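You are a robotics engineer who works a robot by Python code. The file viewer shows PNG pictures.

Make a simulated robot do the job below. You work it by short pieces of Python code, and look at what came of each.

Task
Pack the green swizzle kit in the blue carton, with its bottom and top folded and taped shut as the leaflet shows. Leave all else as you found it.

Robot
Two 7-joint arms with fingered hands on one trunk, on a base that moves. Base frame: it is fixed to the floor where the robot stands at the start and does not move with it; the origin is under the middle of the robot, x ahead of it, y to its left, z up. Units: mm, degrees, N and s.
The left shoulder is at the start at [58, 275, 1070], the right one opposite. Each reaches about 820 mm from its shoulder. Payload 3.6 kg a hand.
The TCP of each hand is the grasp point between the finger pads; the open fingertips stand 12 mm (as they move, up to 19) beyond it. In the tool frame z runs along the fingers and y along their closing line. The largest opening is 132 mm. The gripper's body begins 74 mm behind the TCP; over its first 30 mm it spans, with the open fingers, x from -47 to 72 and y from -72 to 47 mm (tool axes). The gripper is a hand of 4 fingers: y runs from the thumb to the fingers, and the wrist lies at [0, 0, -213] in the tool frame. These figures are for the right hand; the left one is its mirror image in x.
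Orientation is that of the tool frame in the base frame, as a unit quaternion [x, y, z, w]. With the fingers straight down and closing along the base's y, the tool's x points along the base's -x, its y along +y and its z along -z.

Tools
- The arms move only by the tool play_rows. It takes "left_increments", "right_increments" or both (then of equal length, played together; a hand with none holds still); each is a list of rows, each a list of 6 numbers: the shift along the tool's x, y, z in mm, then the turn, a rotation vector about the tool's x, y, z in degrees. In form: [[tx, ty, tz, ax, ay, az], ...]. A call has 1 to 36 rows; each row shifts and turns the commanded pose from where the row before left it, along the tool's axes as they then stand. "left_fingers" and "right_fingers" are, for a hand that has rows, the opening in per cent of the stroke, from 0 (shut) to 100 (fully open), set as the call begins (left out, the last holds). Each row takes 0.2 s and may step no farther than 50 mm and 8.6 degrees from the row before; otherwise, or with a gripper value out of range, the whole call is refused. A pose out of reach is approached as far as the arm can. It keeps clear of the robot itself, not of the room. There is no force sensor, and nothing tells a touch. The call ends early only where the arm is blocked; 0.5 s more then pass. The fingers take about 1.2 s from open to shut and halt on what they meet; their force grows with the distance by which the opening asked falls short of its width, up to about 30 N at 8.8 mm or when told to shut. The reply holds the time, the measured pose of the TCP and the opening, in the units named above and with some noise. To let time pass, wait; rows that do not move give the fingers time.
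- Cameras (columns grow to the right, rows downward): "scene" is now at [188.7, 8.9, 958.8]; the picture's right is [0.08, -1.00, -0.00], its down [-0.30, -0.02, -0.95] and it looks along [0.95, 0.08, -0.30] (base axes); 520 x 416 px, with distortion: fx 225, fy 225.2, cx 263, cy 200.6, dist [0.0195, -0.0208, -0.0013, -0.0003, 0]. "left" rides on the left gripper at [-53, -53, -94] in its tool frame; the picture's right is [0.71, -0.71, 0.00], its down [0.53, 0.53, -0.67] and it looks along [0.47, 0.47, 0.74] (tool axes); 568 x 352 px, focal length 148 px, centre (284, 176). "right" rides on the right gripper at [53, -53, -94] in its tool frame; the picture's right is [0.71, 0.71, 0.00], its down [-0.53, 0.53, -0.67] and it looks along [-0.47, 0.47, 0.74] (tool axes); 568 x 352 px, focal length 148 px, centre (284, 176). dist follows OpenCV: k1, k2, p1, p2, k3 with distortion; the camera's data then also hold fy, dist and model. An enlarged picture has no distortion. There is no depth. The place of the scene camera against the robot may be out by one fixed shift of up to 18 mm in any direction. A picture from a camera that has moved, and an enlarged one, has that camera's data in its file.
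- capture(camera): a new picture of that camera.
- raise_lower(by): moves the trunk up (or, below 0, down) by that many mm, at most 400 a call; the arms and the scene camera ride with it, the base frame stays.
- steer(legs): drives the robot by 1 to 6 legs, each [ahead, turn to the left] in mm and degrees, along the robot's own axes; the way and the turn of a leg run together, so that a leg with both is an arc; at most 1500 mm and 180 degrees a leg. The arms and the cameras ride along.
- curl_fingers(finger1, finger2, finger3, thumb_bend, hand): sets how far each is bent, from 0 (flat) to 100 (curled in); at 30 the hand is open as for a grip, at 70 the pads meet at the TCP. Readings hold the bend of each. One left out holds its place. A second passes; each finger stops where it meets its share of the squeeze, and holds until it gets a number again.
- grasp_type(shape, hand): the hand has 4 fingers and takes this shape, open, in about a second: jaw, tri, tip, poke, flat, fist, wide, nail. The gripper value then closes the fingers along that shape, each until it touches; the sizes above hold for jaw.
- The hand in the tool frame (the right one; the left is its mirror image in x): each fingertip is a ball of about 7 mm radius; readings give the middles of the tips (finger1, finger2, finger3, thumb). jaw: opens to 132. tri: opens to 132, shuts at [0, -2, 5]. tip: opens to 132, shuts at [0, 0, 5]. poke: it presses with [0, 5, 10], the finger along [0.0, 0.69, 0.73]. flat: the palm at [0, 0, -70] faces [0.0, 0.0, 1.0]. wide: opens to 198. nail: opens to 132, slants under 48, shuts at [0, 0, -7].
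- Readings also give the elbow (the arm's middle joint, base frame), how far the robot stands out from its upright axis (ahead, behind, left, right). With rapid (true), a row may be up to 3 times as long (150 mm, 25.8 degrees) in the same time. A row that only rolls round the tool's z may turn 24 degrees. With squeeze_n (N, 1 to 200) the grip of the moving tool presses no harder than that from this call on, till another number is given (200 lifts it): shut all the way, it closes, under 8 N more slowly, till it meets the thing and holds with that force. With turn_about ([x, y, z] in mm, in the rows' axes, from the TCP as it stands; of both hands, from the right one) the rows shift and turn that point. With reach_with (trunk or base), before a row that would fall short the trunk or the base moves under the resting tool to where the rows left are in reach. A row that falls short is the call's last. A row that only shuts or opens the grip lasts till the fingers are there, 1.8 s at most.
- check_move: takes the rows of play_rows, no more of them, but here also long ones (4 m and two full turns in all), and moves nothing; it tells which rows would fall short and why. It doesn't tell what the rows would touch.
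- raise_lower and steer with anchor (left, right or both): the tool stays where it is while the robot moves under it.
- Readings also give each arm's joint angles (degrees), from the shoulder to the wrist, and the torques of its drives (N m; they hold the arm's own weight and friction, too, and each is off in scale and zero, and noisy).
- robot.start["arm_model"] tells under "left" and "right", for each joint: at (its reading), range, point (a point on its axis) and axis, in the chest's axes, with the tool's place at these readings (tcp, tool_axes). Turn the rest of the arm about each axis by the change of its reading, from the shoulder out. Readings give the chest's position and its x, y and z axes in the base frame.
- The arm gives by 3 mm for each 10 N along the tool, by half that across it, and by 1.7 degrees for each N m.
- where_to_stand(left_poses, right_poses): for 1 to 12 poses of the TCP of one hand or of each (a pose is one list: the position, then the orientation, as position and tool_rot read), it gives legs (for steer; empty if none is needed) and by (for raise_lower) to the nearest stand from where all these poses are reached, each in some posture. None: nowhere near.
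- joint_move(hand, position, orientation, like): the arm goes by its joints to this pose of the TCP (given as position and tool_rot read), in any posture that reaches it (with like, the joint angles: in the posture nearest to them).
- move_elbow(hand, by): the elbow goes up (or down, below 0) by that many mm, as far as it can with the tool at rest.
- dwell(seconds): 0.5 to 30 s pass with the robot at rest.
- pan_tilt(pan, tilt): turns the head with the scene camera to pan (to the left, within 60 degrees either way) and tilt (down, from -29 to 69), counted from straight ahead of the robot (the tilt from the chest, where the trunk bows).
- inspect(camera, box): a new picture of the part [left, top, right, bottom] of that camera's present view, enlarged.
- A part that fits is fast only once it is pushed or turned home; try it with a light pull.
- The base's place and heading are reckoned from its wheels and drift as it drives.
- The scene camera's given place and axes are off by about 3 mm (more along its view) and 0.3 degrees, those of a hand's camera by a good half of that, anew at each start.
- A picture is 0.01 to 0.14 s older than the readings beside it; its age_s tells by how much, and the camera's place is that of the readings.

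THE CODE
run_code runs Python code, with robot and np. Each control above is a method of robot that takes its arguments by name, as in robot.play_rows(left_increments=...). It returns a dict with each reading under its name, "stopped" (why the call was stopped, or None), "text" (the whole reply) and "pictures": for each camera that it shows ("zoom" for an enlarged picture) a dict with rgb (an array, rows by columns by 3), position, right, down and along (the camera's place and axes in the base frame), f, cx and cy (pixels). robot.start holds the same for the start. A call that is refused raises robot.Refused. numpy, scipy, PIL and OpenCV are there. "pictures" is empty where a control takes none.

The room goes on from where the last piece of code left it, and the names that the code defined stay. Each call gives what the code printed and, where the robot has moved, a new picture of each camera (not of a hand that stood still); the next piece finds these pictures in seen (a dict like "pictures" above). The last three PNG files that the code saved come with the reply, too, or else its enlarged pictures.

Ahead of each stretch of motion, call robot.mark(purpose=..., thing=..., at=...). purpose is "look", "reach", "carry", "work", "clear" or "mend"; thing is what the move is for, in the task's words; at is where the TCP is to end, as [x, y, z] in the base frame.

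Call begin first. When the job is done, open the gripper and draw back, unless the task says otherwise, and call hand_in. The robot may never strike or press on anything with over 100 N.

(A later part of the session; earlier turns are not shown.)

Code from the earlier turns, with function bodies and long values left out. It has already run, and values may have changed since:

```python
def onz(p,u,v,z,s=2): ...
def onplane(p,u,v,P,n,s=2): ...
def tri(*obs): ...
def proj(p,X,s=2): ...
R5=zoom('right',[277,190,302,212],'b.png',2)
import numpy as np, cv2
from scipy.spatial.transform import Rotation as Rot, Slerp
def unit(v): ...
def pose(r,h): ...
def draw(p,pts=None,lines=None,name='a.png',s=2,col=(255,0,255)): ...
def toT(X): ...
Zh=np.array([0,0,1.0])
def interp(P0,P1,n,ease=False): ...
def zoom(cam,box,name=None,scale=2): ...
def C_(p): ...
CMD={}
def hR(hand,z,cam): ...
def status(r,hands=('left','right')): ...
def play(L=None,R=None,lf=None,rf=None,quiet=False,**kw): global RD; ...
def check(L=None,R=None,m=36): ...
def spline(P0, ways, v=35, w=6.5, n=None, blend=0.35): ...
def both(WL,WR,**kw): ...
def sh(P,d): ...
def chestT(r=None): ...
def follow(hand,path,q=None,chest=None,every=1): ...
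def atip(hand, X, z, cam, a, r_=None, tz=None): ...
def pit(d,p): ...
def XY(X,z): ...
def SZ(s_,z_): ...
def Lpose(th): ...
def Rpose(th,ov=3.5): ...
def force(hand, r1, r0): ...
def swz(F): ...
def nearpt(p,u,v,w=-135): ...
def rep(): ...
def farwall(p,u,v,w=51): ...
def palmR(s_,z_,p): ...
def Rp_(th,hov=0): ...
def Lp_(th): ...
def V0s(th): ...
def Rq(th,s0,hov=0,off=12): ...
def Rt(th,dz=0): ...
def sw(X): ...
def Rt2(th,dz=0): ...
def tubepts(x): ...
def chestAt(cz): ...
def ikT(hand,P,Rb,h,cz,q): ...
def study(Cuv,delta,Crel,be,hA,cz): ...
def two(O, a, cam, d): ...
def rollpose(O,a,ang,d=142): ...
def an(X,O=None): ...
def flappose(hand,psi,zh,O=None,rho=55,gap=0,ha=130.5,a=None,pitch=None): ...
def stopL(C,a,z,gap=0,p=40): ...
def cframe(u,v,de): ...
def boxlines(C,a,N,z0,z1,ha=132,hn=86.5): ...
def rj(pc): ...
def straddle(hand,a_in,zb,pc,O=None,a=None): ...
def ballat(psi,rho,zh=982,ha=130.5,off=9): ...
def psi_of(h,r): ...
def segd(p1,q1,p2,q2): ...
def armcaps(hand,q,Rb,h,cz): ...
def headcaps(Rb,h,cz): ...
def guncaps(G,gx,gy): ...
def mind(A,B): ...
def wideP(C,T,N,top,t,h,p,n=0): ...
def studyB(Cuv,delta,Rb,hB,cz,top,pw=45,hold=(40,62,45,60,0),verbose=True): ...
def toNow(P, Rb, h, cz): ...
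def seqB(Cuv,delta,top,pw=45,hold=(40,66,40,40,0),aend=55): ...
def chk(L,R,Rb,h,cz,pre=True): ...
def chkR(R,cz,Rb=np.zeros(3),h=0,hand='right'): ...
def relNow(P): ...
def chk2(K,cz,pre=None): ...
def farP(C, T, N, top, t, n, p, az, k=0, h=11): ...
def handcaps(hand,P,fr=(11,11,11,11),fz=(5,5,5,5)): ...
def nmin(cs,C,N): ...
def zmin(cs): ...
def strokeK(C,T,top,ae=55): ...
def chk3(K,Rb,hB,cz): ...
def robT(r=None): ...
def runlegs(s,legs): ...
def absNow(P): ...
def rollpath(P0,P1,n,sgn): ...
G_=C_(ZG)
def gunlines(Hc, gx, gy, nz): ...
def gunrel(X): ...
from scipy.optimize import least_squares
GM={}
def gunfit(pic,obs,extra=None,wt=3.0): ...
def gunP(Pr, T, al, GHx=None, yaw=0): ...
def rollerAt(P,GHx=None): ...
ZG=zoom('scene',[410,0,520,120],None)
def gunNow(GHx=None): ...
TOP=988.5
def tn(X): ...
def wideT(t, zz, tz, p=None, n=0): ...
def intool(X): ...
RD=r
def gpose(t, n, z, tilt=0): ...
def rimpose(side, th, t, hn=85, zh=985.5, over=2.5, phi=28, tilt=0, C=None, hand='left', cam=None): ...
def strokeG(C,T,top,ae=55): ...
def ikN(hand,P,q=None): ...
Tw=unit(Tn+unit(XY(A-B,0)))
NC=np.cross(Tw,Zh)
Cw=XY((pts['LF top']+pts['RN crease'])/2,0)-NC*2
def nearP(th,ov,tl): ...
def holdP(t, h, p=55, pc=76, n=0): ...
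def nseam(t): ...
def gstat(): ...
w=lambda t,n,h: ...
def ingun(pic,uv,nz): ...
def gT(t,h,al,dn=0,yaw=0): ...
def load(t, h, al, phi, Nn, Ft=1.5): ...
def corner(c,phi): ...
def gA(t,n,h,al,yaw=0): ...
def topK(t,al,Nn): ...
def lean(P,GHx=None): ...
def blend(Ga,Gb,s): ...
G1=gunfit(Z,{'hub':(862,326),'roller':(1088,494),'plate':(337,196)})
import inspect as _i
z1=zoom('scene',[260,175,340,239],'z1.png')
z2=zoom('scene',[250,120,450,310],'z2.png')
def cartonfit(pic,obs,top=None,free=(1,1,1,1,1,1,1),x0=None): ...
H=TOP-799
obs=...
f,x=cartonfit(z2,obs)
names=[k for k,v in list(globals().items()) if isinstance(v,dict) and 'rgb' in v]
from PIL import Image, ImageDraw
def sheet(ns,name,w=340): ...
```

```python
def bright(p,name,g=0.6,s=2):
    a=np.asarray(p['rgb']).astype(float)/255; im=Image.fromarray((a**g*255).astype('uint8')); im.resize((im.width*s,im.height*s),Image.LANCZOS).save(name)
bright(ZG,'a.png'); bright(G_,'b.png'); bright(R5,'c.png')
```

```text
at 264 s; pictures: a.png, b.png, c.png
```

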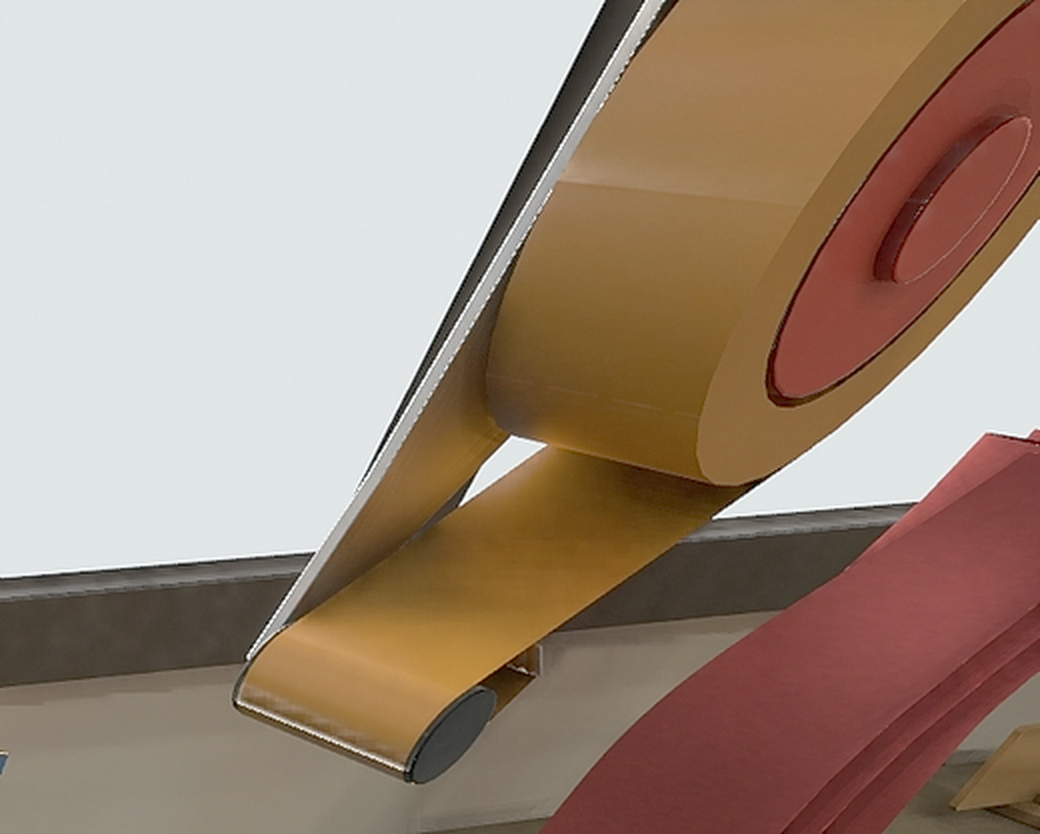

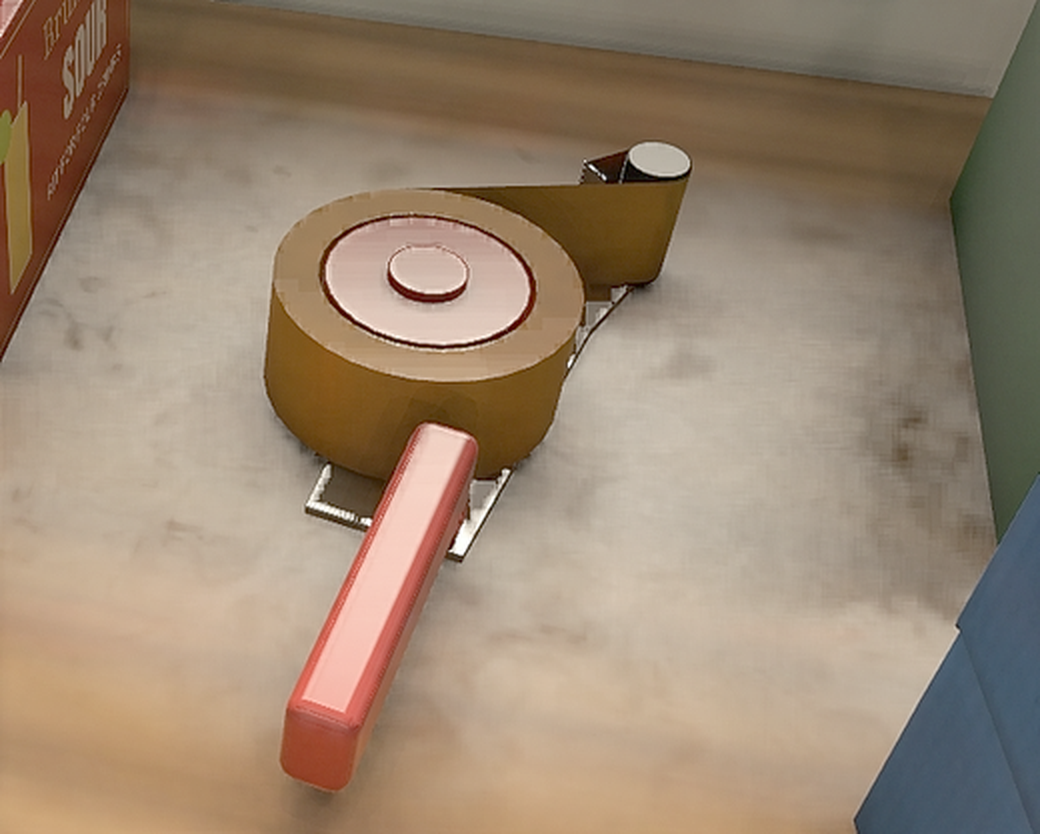

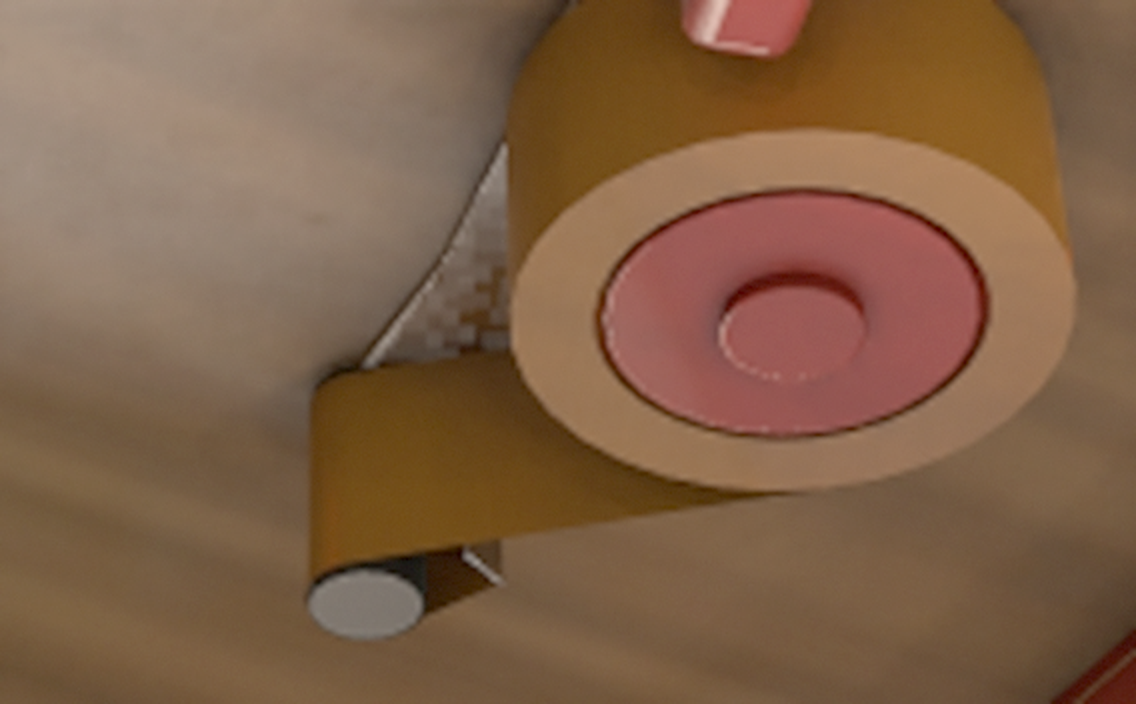

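```python
P1=gA(131,13,-17,58,-2.7)
robot.mark(purpose='mend',thing='tape gun wedged on the carton wall',at=P1[0].round().tolist())
r=play(None,interp(CMD['right'],P1,4,False))
gstat()
PLm=pose(RD,'left'); print('left meas',tn(PLm[0]).round(1),'cmd',tn(CMD['left'][0]).round(1),'rot err',np.degrees(Rot.from_matrix(PLm[1]@CMD['left'][1].T).as_rotvec()).round(1))
print(RD['right_joint torques'],RD['left_joint torques'])
z1=zoom('scene',[260,175,340,239],'z1.png'); z2=zoom('scene',[250,120,450,310],'z2.png'); z3=zoom('right',[360,100,568,352],'z3.png')
```

```text
t=265.3 stopped=None
 right p=[ 593.1  173.2 1111.9] err=[-1.8 -1.3  1.3] rot=[ 0.7  0.1 -0.2] w=28.5 q=[  49.    5. -101.  103.  -45.  -85.  -92.]
     tq=[9.16, -4.97, 4.54, 3.52, -1.21, -0.19, -0.3]
roller meas [132.4  10.8 -17.6] cmd [131.  13. -17.] bend [62.0, 63.0, 62.0, 62.0]
left meas [55.8 70.4 16.9] cmd [54.3 72.3 10.5] rot err [-0.1  0.1 -0. ]
[9.16, -4.97, 4.54, 3.52, -1.21, -0.19, -0.3] [10.46, 3.77, 0.02, -0.22, -1.12, -0.2, -0.03]
at 265 s; pictures: scene, right, z1.png, z2.png, z3.png
```

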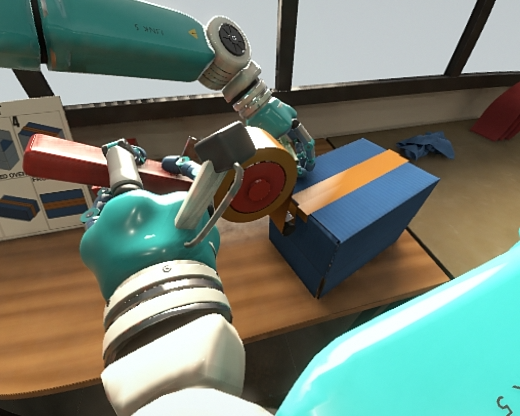

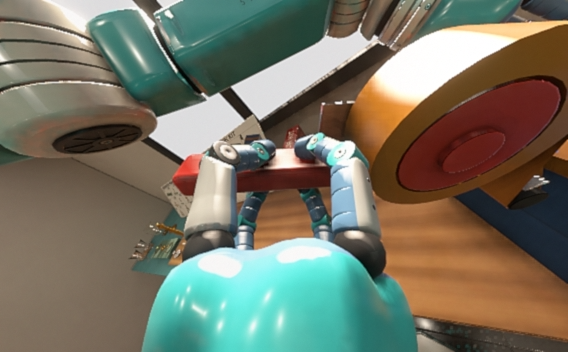

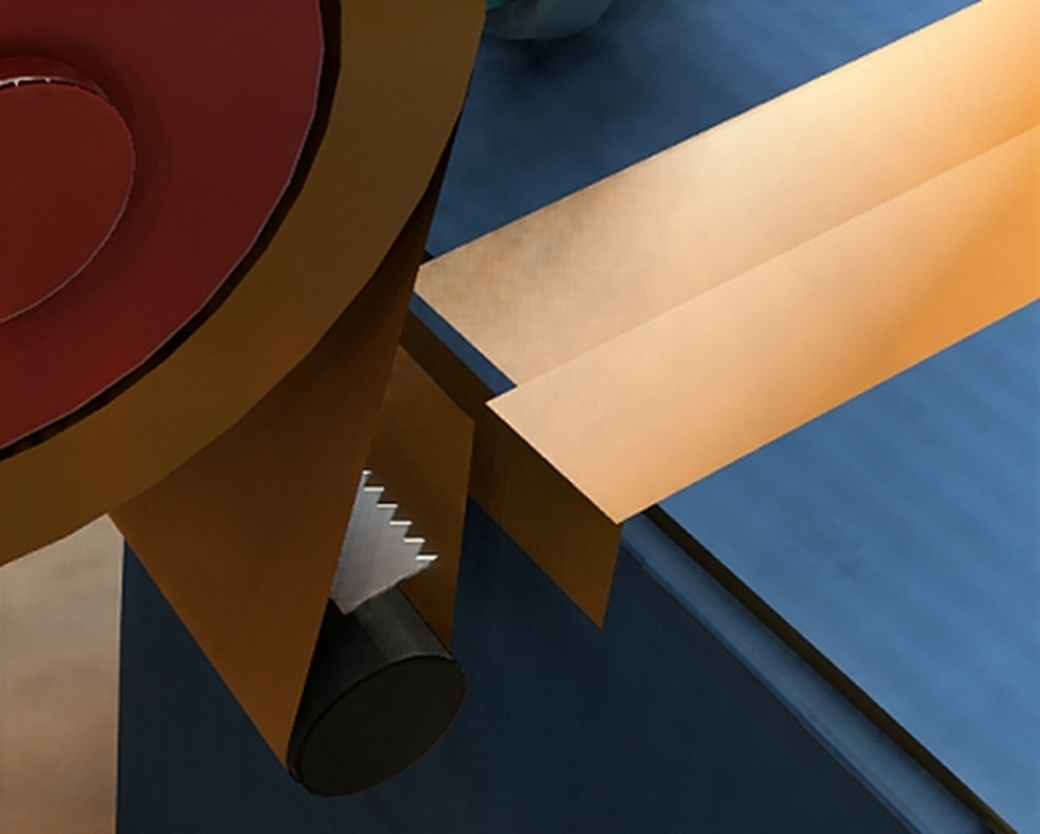

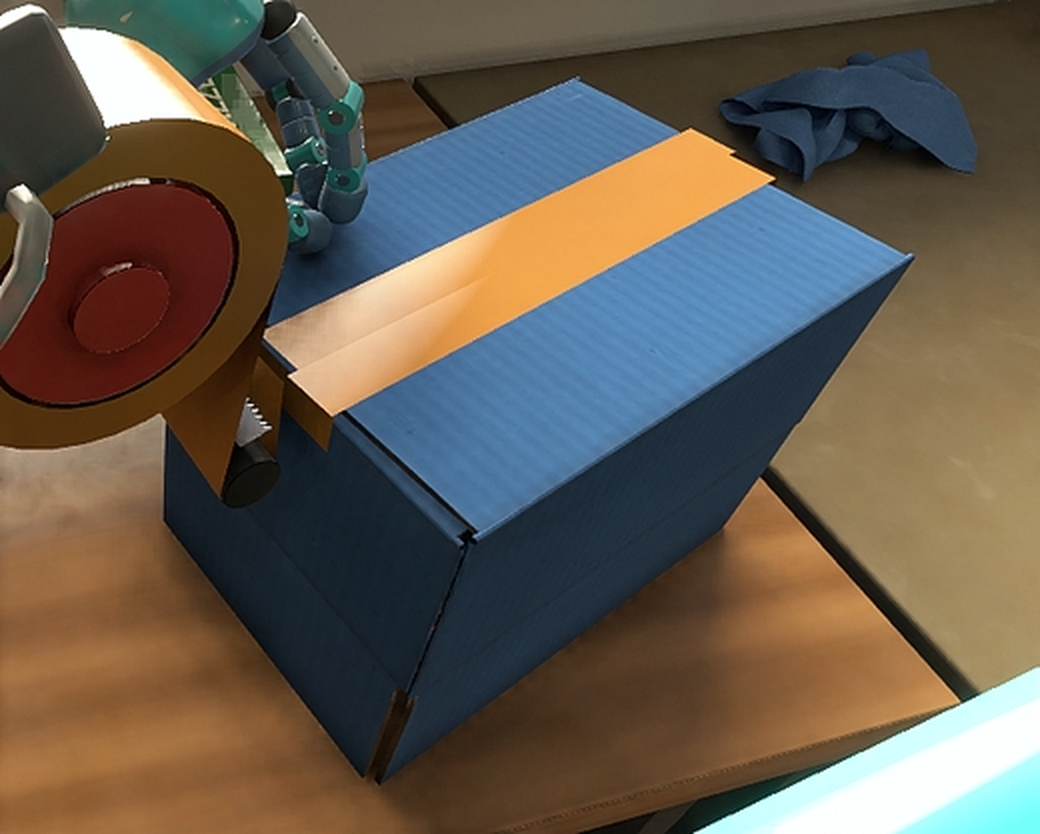

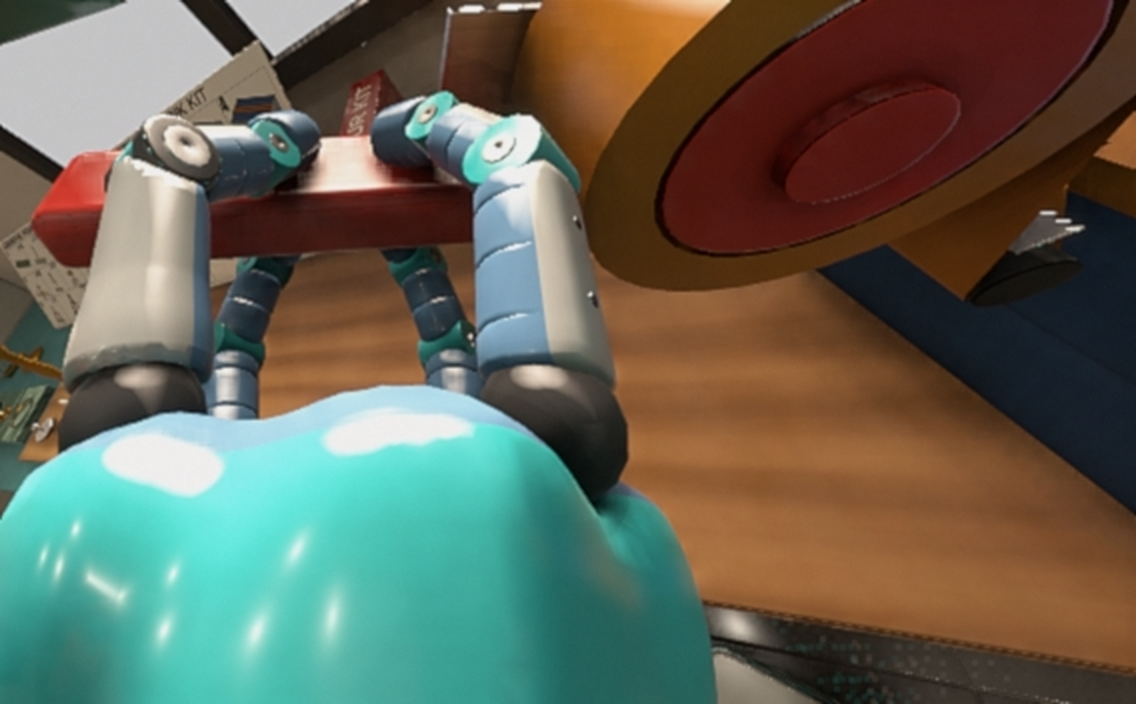

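```python
G2_=gunfit(z3,{'hub':(872,145),'roller':(1026,280),'blade':(1083,228),'plate':(447,7)})
PRm=pose(RD,'right')
print('roller by fit',tn(rollerAt(PRm,G2_)).round(1),'lean',lean(PRm,G2_),'GH lean',lean(PRm))
Rw=PRm[1]@G2_[1]; print('roller axis in TNZ',(np.array([Tw,NC,Zh])@Rw[:,2]).round(3))
for k,pic,uv in [('roller',z1,(378,725)),('blade',z1,(437,557)),('hub',z2,(122,308))]:
    X=PRm[0]+PRm[1]@(G2_[0]+G2_[1]@GM[k]); print(k,'model px',proj(C_(pic),X)[0].round(0),'seen',uv,'model',tn(X).round(1))
    for h in (X[2],X[2]-5,X[2]-10): print('    ray at z',tn(onz(pic,*uv,h)).round(1))
# triangulate roller between the scene and the hand camera
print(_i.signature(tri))
try:
    for k,a,b in [('roller',(378,725),(1026,280)),('blade',(437,557),(1083,228))]:
        X=tri((z1,*a),(z3,*b)); print(k,'tri',X if not isinstance(X,np.ndarray) else tn(X).round(1))
except Exception as e: print(e)
obs=[((130,-86.5,H),(476,538)),((-130,-86.5,H),(912,258)),((-130,86.5,H),(578,80)),((128,-86.5,0),(382,782)),((-128,-86.5,0),(722,528)),((132,83,0),(165,518)),((132,-83,0),(364,776))]
f,x=cartonfit(z2,obs,free=(1,1,0,0,0,1,1))
print([tn(f(*q)).round(1) for q,_ in obs])
```

```text
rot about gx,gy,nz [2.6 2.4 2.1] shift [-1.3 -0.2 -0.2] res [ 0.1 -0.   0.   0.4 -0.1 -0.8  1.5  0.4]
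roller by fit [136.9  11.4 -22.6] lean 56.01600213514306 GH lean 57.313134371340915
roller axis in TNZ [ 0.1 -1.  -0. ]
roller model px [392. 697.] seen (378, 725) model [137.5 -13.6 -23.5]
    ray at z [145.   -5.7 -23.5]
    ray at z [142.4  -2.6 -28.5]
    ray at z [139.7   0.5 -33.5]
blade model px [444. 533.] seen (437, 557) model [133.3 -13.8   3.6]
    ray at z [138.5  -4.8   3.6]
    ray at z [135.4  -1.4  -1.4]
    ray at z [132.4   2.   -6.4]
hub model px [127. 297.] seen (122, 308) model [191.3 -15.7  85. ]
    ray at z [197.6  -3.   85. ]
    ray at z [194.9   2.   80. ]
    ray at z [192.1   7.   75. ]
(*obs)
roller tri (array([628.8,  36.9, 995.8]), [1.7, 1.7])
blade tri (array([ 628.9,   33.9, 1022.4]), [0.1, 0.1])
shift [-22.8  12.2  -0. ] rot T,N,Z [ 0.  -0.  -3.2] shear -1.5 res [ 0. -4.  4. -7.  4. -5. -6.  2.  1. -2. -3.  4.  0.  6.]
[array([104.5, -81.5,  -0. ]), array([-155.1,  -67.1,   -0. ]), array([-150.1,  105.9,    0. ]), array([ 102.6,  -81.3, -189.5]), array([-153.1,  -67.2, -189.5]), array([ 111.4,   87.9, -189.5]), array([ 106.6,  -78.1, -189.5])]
at 265 s; pictures: none, as the robot has not moved
```

```python
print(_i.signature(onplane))
f,x=cartonfit(z2,obs,free=(1,1,1,0,0,1,1))
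Cs=f(0,0,H); Ts=unit(f(1,0,H)-Cs); Ns=unit(f(0,1,H)-Cs); Nw=np.cross(Ns,Zh); Nw*=np.sign(Nw@Ts)
print('wall normal',(np.array([Tw,NC])@Nw).round(3))
def loc(X): 
    d=X-Cs; return np.array([d@Nw,d@Ns,d[2]]).round(1)
Wp=f(132,0,H)
for nm,uv in [('ribbon top near',(475,420)),('cell top near',(620,523)),('cell bot near',(602,628)),('cell top far',(415,295)),('ribbon at roller',(450,652))]:
    print(nm,[loc(onplane(z1,*uv,Wp+d*Nw,Nw)) for d in (0,3,10,20)])
for nn in (-24,-18,-12): print('roller face at n',nn,loc(onplane(z1,378,725,Cs+nn*Ns,Ns)),'blade',loc(onplane(z1,437,557,Cs+nn*Ns,Ns)),'ribbon',loc(onplane(z1,475,420,Cs+nn*Ns,Ns)))
z4=zoom('right',[490,140,568,220],'z4.png')
bright(z4,'z4.png')
```

```text
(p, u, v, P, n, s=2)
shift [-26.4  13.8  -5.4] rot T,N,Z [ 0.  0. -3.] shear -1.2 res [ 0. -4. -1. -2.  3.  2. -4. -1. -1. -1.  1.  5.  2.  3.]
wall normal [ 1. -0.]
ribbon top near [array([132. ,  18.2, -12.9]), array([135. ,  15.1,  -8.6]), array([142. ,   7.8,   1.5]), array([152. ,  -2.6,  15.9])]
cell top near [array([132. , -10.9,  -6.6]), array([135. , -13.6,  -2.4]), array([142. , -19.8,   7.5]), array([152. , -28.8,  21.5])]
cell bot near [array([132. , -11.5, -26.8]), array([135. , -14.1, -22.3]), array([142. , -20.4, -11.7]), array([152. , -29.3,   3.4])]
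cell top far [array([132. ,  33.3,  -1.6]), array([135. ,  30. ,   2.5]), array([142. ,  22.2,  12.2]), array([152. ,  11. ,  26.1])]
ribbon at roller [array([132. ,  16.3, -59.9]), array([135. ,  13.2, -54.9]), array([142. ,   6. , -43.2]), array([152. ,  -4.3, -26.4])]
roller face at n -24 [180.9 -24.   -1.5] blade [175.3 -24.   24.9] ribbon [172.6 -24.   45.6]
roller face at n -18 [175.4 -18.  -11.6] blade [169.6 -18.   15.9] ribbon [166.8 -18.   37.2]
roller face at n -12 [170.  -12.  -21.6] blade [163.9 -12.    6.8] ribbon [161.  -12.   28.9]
at 265 s; pictures: z4.png
```

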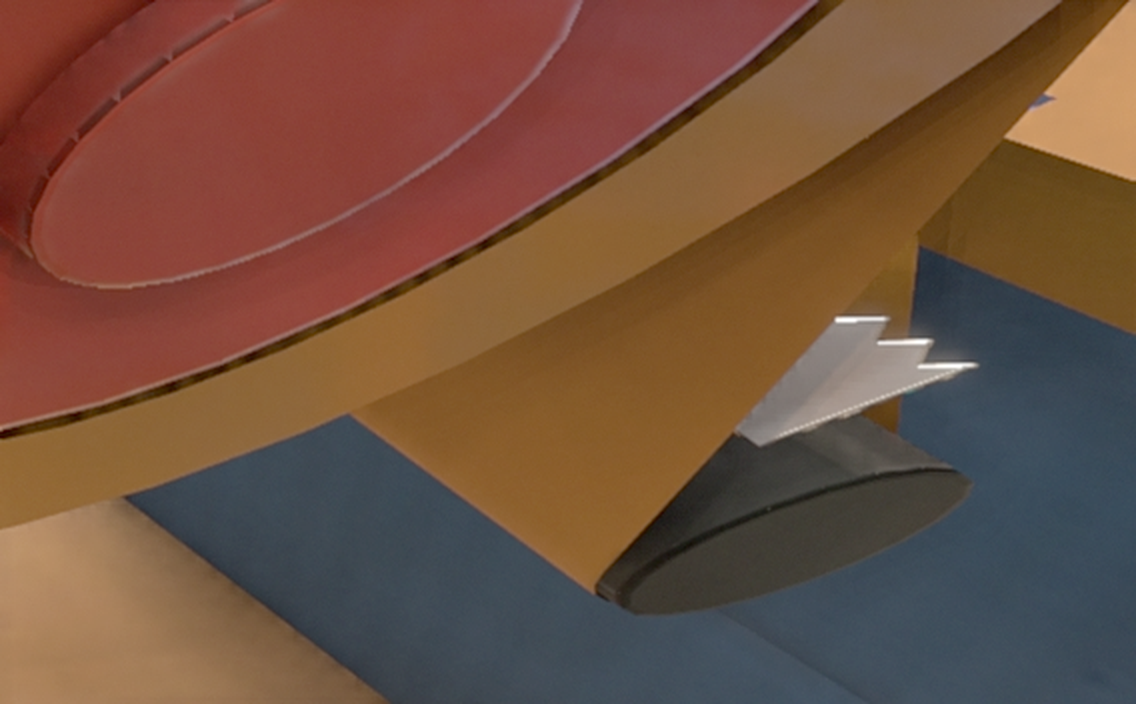

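```python
AM=robot.start['arm_model']['right']; print(AM.keys() if isinstance(AM,dict) else type(AM))
print(AM)
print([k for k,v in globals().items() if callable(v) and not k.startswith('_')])
```

```text
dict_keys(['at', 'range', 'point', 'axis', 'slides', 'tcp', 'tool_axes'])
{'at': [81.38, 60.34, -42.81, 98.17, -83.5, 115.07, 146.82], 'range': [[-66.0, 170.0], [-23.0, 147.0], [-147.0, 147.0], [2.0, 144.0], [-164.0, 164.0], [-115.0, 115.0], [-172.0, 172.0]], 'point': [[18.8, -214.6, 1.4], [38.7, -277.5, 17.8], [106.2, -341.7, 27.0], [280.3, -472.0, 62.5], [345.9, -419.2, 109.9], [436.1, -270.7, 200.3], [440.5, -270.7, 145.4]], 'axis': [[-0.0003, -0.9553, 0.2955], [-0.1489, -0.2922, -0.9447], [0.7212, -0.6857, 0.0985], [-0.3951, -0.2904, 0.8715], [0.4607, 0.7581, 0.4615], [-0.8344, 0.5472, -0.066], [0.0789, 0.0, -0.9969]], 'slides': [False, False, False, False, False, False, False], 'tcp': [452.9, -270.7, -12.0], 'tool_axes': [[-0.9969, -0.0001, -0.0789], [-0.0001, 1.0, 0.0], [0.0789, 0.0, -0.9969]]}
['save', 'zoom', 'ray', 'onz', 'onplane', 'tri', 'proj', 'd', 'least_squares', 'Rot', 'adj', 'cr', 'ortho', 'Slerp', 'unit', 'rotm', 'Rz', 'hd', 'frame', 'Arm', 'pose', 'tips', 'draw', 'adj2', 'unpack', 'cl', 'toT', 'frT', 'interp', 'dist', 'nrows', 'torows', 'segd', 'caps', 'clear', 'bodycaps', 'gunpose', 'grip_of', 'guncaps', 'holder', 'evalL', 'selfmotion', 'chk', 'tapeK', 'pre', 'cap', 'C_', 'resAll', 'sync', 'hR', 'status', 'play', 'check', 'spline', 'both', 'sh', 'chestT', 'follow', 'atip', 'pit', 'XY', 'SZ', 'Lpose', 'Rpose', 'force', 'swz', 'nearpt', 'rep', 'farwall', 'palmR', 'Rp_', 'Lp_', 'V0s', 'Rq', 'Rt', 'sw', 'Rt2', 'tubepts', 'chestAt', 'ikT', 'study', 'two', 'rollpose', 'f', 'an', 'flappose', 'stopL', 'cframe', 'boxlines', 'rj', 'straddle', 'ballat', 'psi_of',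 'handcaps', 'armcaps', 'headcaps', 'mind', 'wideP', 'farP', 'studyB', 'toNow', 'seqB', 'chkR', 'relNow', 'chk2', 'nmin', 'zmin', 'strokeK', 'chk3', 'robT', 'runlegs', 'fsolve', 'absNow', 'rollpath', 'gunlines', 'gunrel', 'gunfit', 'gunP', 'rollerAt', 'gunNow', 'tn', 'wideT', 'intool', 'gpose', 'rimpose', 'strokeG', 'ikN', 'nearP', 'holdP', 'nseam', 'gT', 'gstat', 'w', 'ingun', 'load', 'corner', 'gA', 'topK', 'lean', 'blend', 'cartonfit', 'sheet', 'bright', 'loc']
at 265 s; pictures: none, as the robot has not moved
```

```python
def axes_now(hand,q,rd=None):
    rd=RD if rd is None else rd; M=robot.start['arm_model'][hand]
    Rm=np.eye(3); t=np.zeros(3); out=[]
    for i in range(7):
        a=Rm@np.array(M['axis'][i]); p=Rm@np.array(M['point'][i])+t; out.append((a,p))
        Ri=Rot.from_rotvec(a*np.radians(q[i]-M['at'][i])).as_matrix(); t=Ri@(t-p)+p; Rm=Ri@Rm
    tcp=Rm@np.array(M['tcp'])+t
    Rc=np.array(rd['chest axes'],float).T; c=np.array(rd['chest position'],float)
    return [(Rc@a,Rc@p+c) for a,p in out],Rc@tcp+c
qj=[49.5, 3.5, -103.2, 98.8, -47.0, -84.1, -92.8]; dt=np.array([1.9, 12.57, 2.56, -3.51, 2.96, -1.63, 1.45])-np.array([9.16, -4.97, 4.54, 3.52, -1.21, -0.19, -0.3])
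ax,tcp=axes_now('right',qj); print(tcp)
Jt=np.array([np.r_[np.cross(a,(tcp-p)/1000),a] for a,p in ax]); wt=np.array([.5,.5,.7,.7,3,3,3])
wv=np.linalg.lstsq(Jt*wt[:,None],-dt*wt,rcond=None)[0]; B=np.array([Tw,NC,Zh])
print('force on hand TNZ',(B@wv[:3]).round(1),'moment',(B@wv[3:]).round(2),'res',(Jt@wv+dt).round(2))
F=wv[:3]; r0=np.cross(F,wv[3:])/(F@F)*1000
for s in (-300,-250,-200,-150,-100,-50,0): print(s,tn(tcp+r0+unit(F)*s).round(0))
print('tcp',tn(tcp).round(0))
for pic in (z1,z3): print('cam',tn(C_(pic)['position']).round(0))
print('jam ray', [loc(onplane(z1,490,600,Wp+d*Nw,Nw)) for d in (12,20,27)])
```

```text
[ 589.9  178.1 1098. ]
force on hand TNZ [32.3  0.9 19.6] moment [ 0.6 -1.8 -4.6] res [-3.   0.7  1.1  0.  -0.1  0.1 -0.1]
-300 [  21. -102.   -4.]
-250 [  64. -101.   22.]
-200 [ 107. -100.   47.]
-150 [150. -99.  73.]
-100 [192. -98.  99.]
-50 [235. -96. 125.]
0 [278. -95. 151.]
tcp [300.  16. 109.]
cam [ 287. -185.  253.]
cam [257. -79. 188.]
jam ray [array([144. ,  -2.1, -23. ]), array([152. , -10.1, -10.3]), array([159. , -17. ,   0.8])]
at 265 s; pictures: none, as the robot has not moved
```

```python
zt=Cs[2]
for nm,pic,uv in [('tape near z1',z1,(620,523)),('tape near z2',z2,(333,416)),('seam near z1',z1,(487,403)),('seam far z1',z1,(518,385)),('tape far z1',z1,(415,290)),('NL',z2,(476,538)),('NR',z2,(912,258)),('tape R near',z2,(775,180)),('seamR',z2,(735,153)),('tape R far',z2,(692,130)),('FR',z2,(578,80))]:
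    print(nm,loc(onz(pic,*uv,zt)),tn(onz(pic,*uv,TOP)).round(1))
def ribbon_lines(n0,h0,h1,w=48):
    return [[f(132.5,n0,H+h0),f(132.5,n0+w,H+h0),f(132.5,n0+w,H+h1),f(132.5,n0,H+h1),f(132.5,n0,H+h0)]]
box=[[f(t,n,h) for t,n in [(132,-86.5),(132,86.5),(-132,86.5),(-132,-86.5),(132,-86.5)]] for h in (0,H)]+[[f(132,0,H),f(-132,0,H)]]
draw(z2,lines=box+gunNow(G2_),name='a.png')
draw(z3,lines=box+gunNow(G2_)+ribbon_lines(18,-13,-60),name='b.png')
```

```text
tape near z1 [136.7 -15.1   0. ] [113.5  -9.1   0. ]
tape near z2 [136.6 -15.    0. ] [113.4  -9.    0. ]
seam near z1 [137.7  10.5   0. ] [115.2  16.    0. ]
seam far z1 [132.1  11.    0. ] [109.8  16.6   0. ]
tape far z1 [132.5  32.9   0. ] [110.9  38.    0. ]
NL [131.9 -82.6   0. ] [106.7 -75.1   0. ]
NR [-142.  -77.    0.] [-161.4  -61.2    0. ]
tape R near [-146.6   -8.4    0. ] [-163.9    6.2    0. ]
seamR [-151.6   16.7    0. ] [-168.    30.9    0. ]
tape R far [-152.2   42.     0. ] [-167.8   55.7    0. ]
FR [-144.  109.    0.] [-157.7  121.1    0. ]
at 265 s; pictures: a.png, b.png
```

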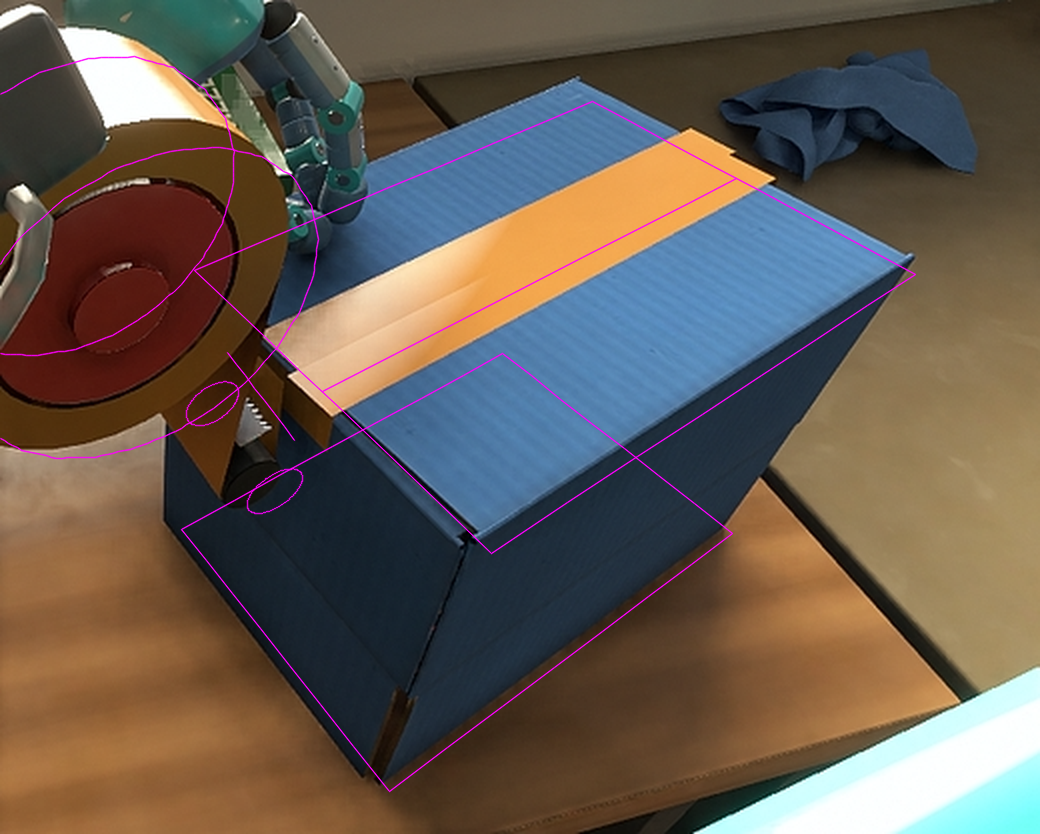

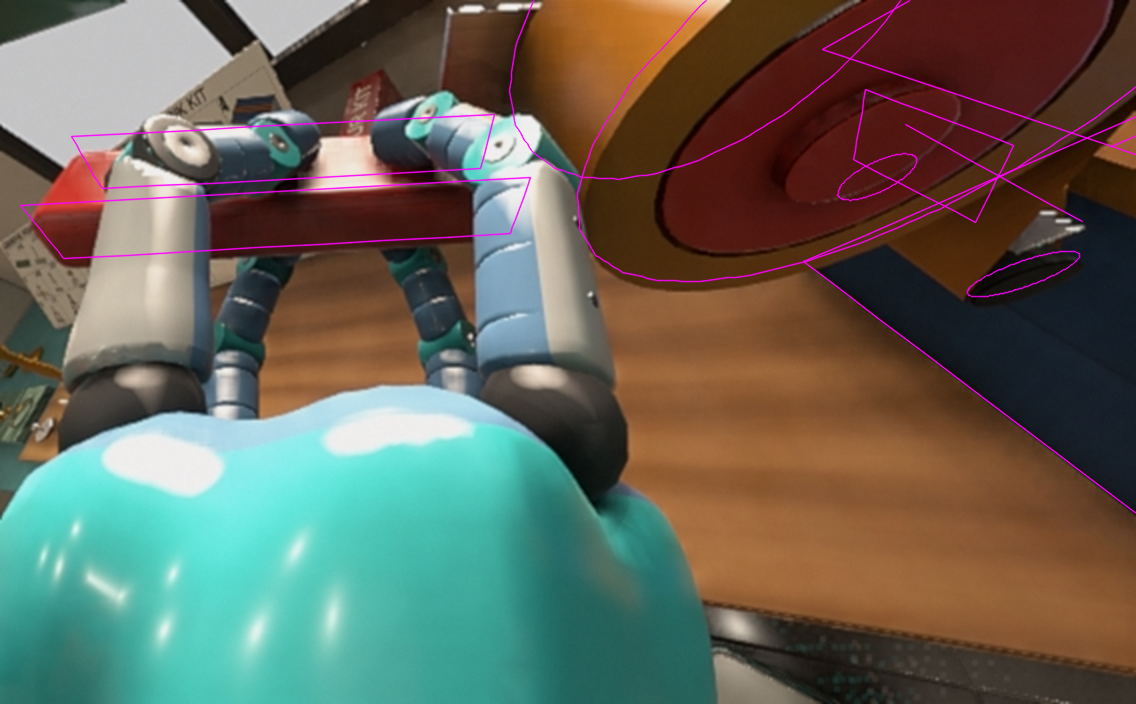

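```python
c1,c2,c3,c4=C_(z1),C_(z2),C_(z3),C_(z4)
for nm,pic,uv in [('tape near z1',c1,(620,523)),('seam near z1',c1,(487,403)),('seam far z1',c1,(518,385)),('tape far z1',c1,(415,290)),('NL',c2,(476,538)),('NR',c2,(912,258)),('tape R near',c2,(775,180)),('seamR',c2,(735,153)),('tape R far',c2,(692,130)),('FR',c2,(578,80))]:
    print(nm,loc(onz(pic,*uv,zt)),tn(onz(pic,*uv,TOP)).round(1))
for nm,uv in [('ribbon top near',(475,420)),('cell top near',(620,523)),('cell bot near',(602,628)),('ribbon at roller',(450,652)),('roller',(378,725)),('jam roller',(490,600))]:
    print(nm,[loc(onplane(c1,*uv,Wp+d*Nw,Nw)) for d in (0,4,12.3,20,28)])
for nm,uv in [('ribbon top',(918,235)),('ribbon bot',(898,430)),('cell low edge',(1136,335)),('cell top',(1136,180))]:
    print('hand',nm,[loc(onplane(c4,*uv,Wp+d*Nw,Nw)) for d in (0,4,12.3,20)])
print('roller model',loc(rollerAt(PRm,G2_)))
draw(c2,lines=box+gunNow(G2_),name='a.png')
draw(c4,lines=box+gunNow(G2_)+ribbon_lines(8,-13,-60),name='b.png')
```

```text
tape near z1 [135.8 -26.3   0. ] [112.3 -20.3   0. ]
seam near z1 [136.9  -2.1   0. ] [114.    3.4   0. ]
seam far z1 [131.6  -1.6   0. ] [108.9   4.    0. ]
tape far z1 [132.  19.   0.] [110.   24.2   0. ]
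NL [131.1 -90.2   0. ] [105.7 -82.6   0. ]
NR [-129.3  -84.6    0. ] [-149.   -69.2    0. ]
tape R near [-133.3  -19.6    0. ] [-150.9   -5.4    0. ]
seamR [-137.9    4.2    0. ] [-154.6   18.     0. ]
tape R far [-138.3   28.1    0. ] [-154.3   41.4    0. ]
FR [-130.    91.4    0. ] [-144.3  103.     0. ]
ribbon top near [array([132. ,   4.6, -11.5]), array([136. ,   0.5,  -5.7]), array([144.3,  -8.1,   6.2]), array([152. , -16.1,  17.3]), array([160. , -24.3,  28.8])]
cell top near [array([132. , -22.9,  -5.4]), array([136. , -26.4,   0.2]), array([144.3, -33.8,  11.9]), array([152. , -40.6,  22.7]), array([160. , -47.7,  34. ])]
cell bot near [array([132. , -23.5, -24.5]), array([136. , -27. , -18.4]), array([144.3, -34.4,  -5.9]), array([152. , -41.2,   5.7]), array([160. , -48.2,  17.8])]
ribbon at roller [array([132. ,   2.6, -55.8]), array([136. ,  -1.5, -49.1]), array([144.3, -10. , -35.2]), array([152. , -17.9, -22.3]), array([160. , -26.1,  -8.9])]
roller [array([132. ,  15.1, -85.5]), array([136. ,  10.8, -78.1]), array([144.3,   1.7, -62.9]), array([152. ,  -6.7, -48.8]), array([160. , -15.4, -34.1])]
jam roller [array([132. ,  -3.4, -38.9]), array([136. ,  -7.3, -32.6]), array([144.3, -15.6, -19.4]), array([152. , -23.2,  -7.2]), array([160. , -31.1,   5.5])]
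hand ribbon top [array([132. ,  -1. , -18.4]), array([136. ,  -3.2, -13. ]), array([144.3,  -7.6,  -1.6]), array([152. , -11.8,   9. ])]
hand ribbon bot [array([132. ,  -7.9, -47.9]), array([136. ,  -9.8, -41.6]), array([144.3, -13.9, -28.7]), array([152. , -17.7, -16.7])]
hand cell low edge [array([132. , -16. , -19.8]), array([136. , -17.8, -14.3]), array([144.3, -21.4,  -2.8]), array([152. , -24.8,   7.8])]
hand cell top [array([132. , -10.1,  -1.5]), array([136. , -12. ,   3.5]), array([144.3, -16. ,  14. ]), array([152. , -19.7,  23.7])]
roller model [163.2   2.7 -17.2]
at 265 s; pictures: a.png, b.png
```

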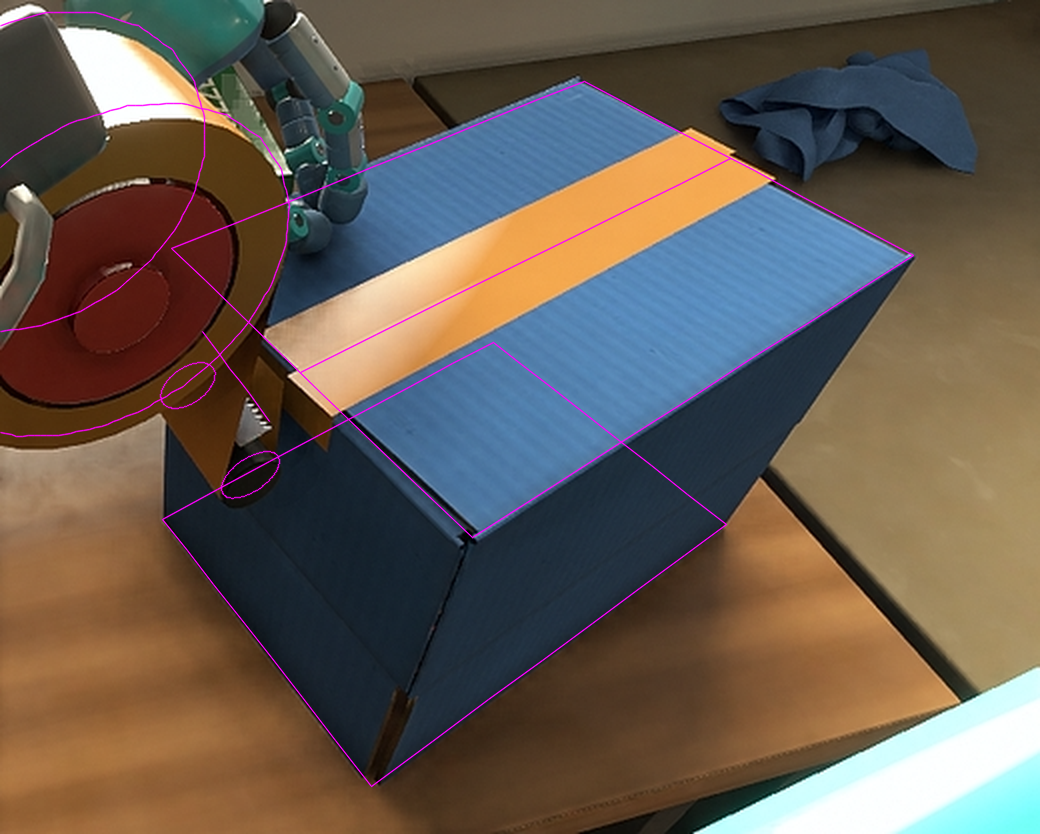

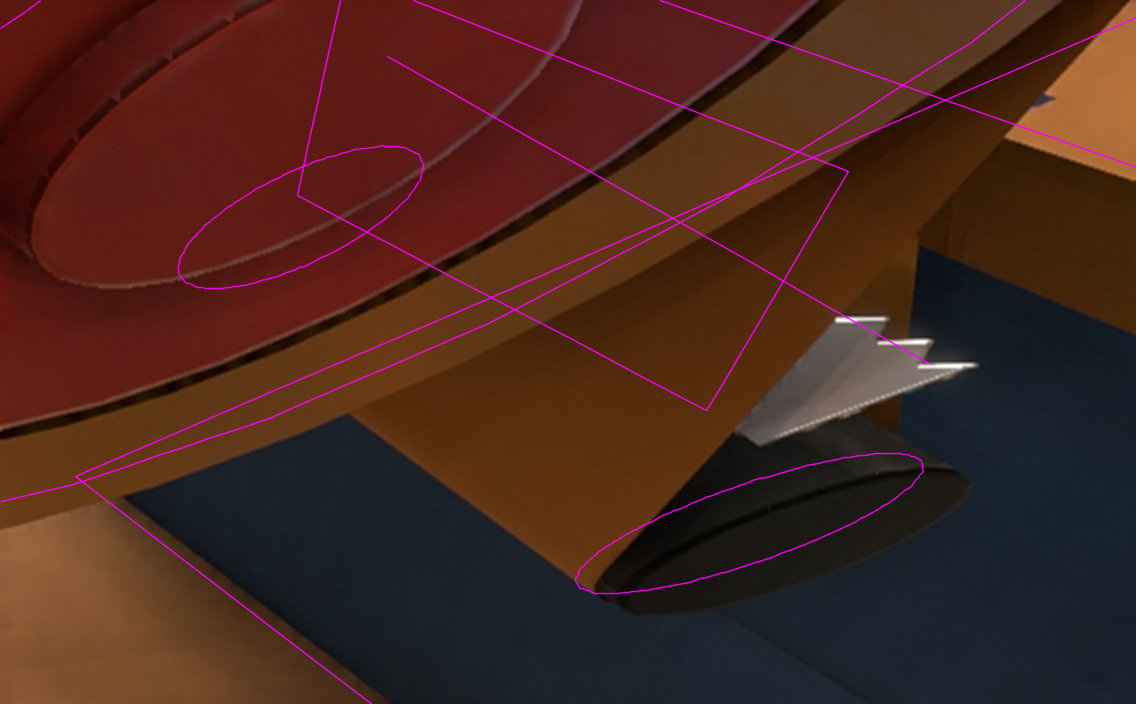

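```python
Cw_old,Tw_old,NC_old=Cw.copy(),Tw.copy(),NC.copy()
Cw=XY(Cs-3*Nw,0); Tw=unit(Nw); NC=unit(Ns); GH=G2_
print('cmd roller',tn(rollerAt(CMD['right'])).round(1),'lean',lean(CMD['right']))
Pa=gA(149,-2,-28,56); Pb=gA(138.5,-2,-32,56)
print('rot change',np.degrees(Rot.from_matrix(Pa[1]@CMD['right'][1].T).as_rotvec()).round(1), (Pa[0]-CMD['right'][0]).round(1))
robot.mark(purpose='work',thing='press the tape tail onto the end wall of the blue carton',at=Pb[0].round().tolist())
r=play(None,interp(CMD['right'],Pa,3,False)+interp(Pa,Pb,4,False))
gstat(); print(RD['left_joint torques'])
z1=zoom('scene',[260,180,340,244],'z1.png'); z3=zoom('right',[360,100,568,352],'z3.png')
```

```text
cmd roller [164.7   4.8 -22.1] lean 56.6204891348503
rot change [-0.2  1.8  5.8] [ -6.2 -24.6  -3.9]
t=267.0 stopped=None
 right p=[ 589.3  143.8 1104.4] err=[-5.2  2.7  1.7] rot=[1.2 0.6 0.3] w=28.7 q=[  51.   14. -103.  110.  -46.  -78.  -88.]
     tq=[9.26, 4.29, 4.8, 0.83, -0.8, -0.91, -0.59]
roller meas [146.9  -3.7 -33.9] cmd [138.5  -1.9 -32. ] bend [62.0, 62.0, 62.0, 62.0]
[9.57, 4.63, -0.93, 0.51, -1.18, 0.64, 0.14]
at 267 s; pictures: scene, right, z1.png, z3.png
```

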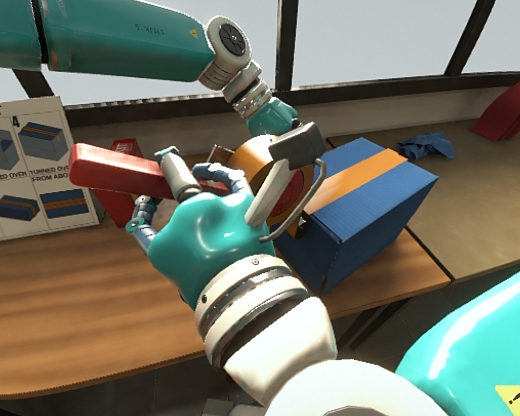

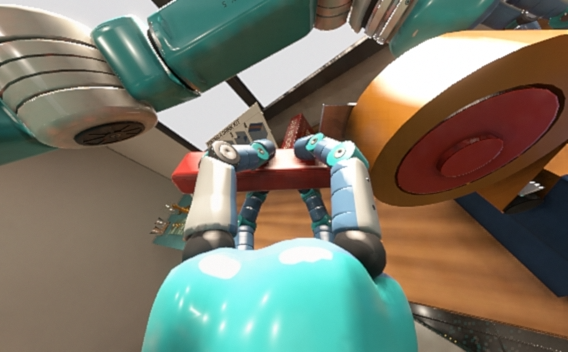

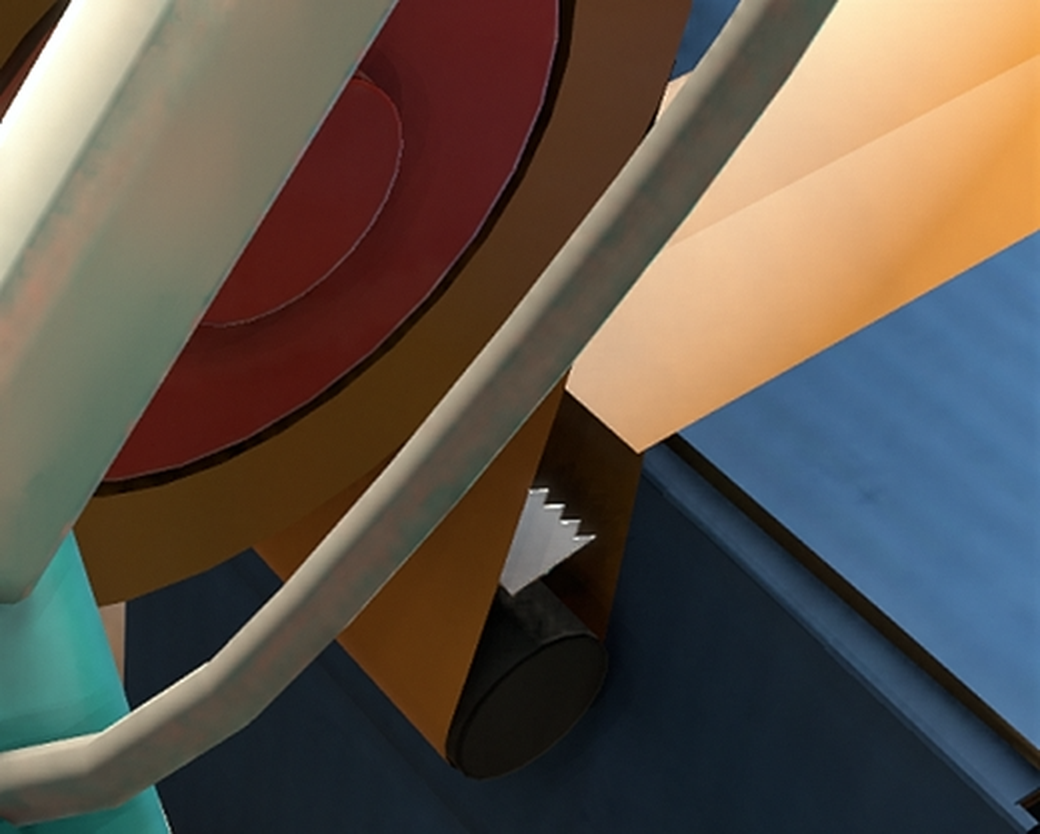

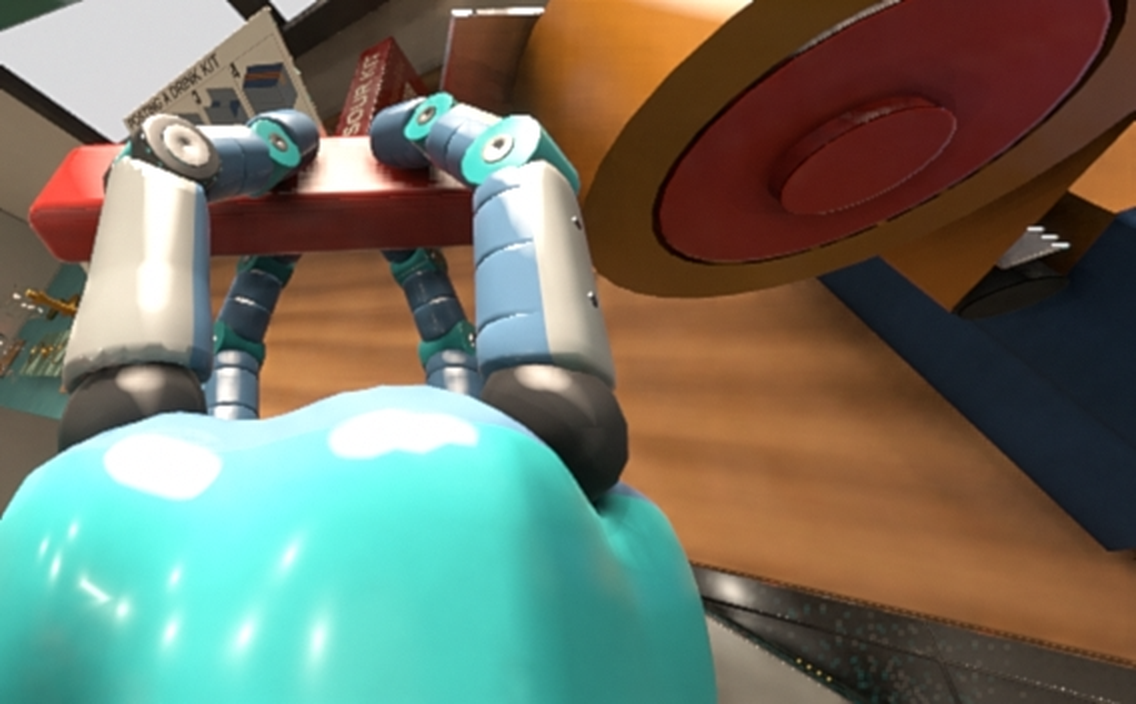

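```python
Pa=gA(150,-2,-32,56); Pb=gA(150,-2,-48,56); Pc=gA(140,-2,-52,56)
robot.mark(purpose='work',thing='press the tape tail onto the end wall of the blue carton',at=Pc[0].round().tolist())
r=play(None,interp(CMD['right'],Pa,2,False)+interp(Pa,Pb,2,False)+interp(Pb,Pc,3,False))
gstat(); print(RD['left_joint torques'])
z1=zoom('scene',[260,185,340,249],'z1.png'); z3=zoom('right',[360,100,568,352],'z3.png')
bright(z1,'z1.png',0.7)
```

```text
t=268.7 stopped=None
 right p=[ 589.1  145.8 1083.4] err=[-4.6  3.4  0.7] rot=[0.8 0.5 0.2] w=28.7 q=[  50.   12. -104.  106.  -47.  -78.  -85.]
     tq=[8.78, 3.82, 4.85, 1.27, -0.84, -0.92, -0.63]
roller meas [147.8  -3.4 -53.9] cmd [140.   -1.9 -52. ] bend [62.0, 62.0, 62.0, 62.0]
[9.42, 3.96, -1.11, 0.14, -1.22, 0.64, 0.04]
at 269 s; pictures: scene, right, z3.png, z1.png
```

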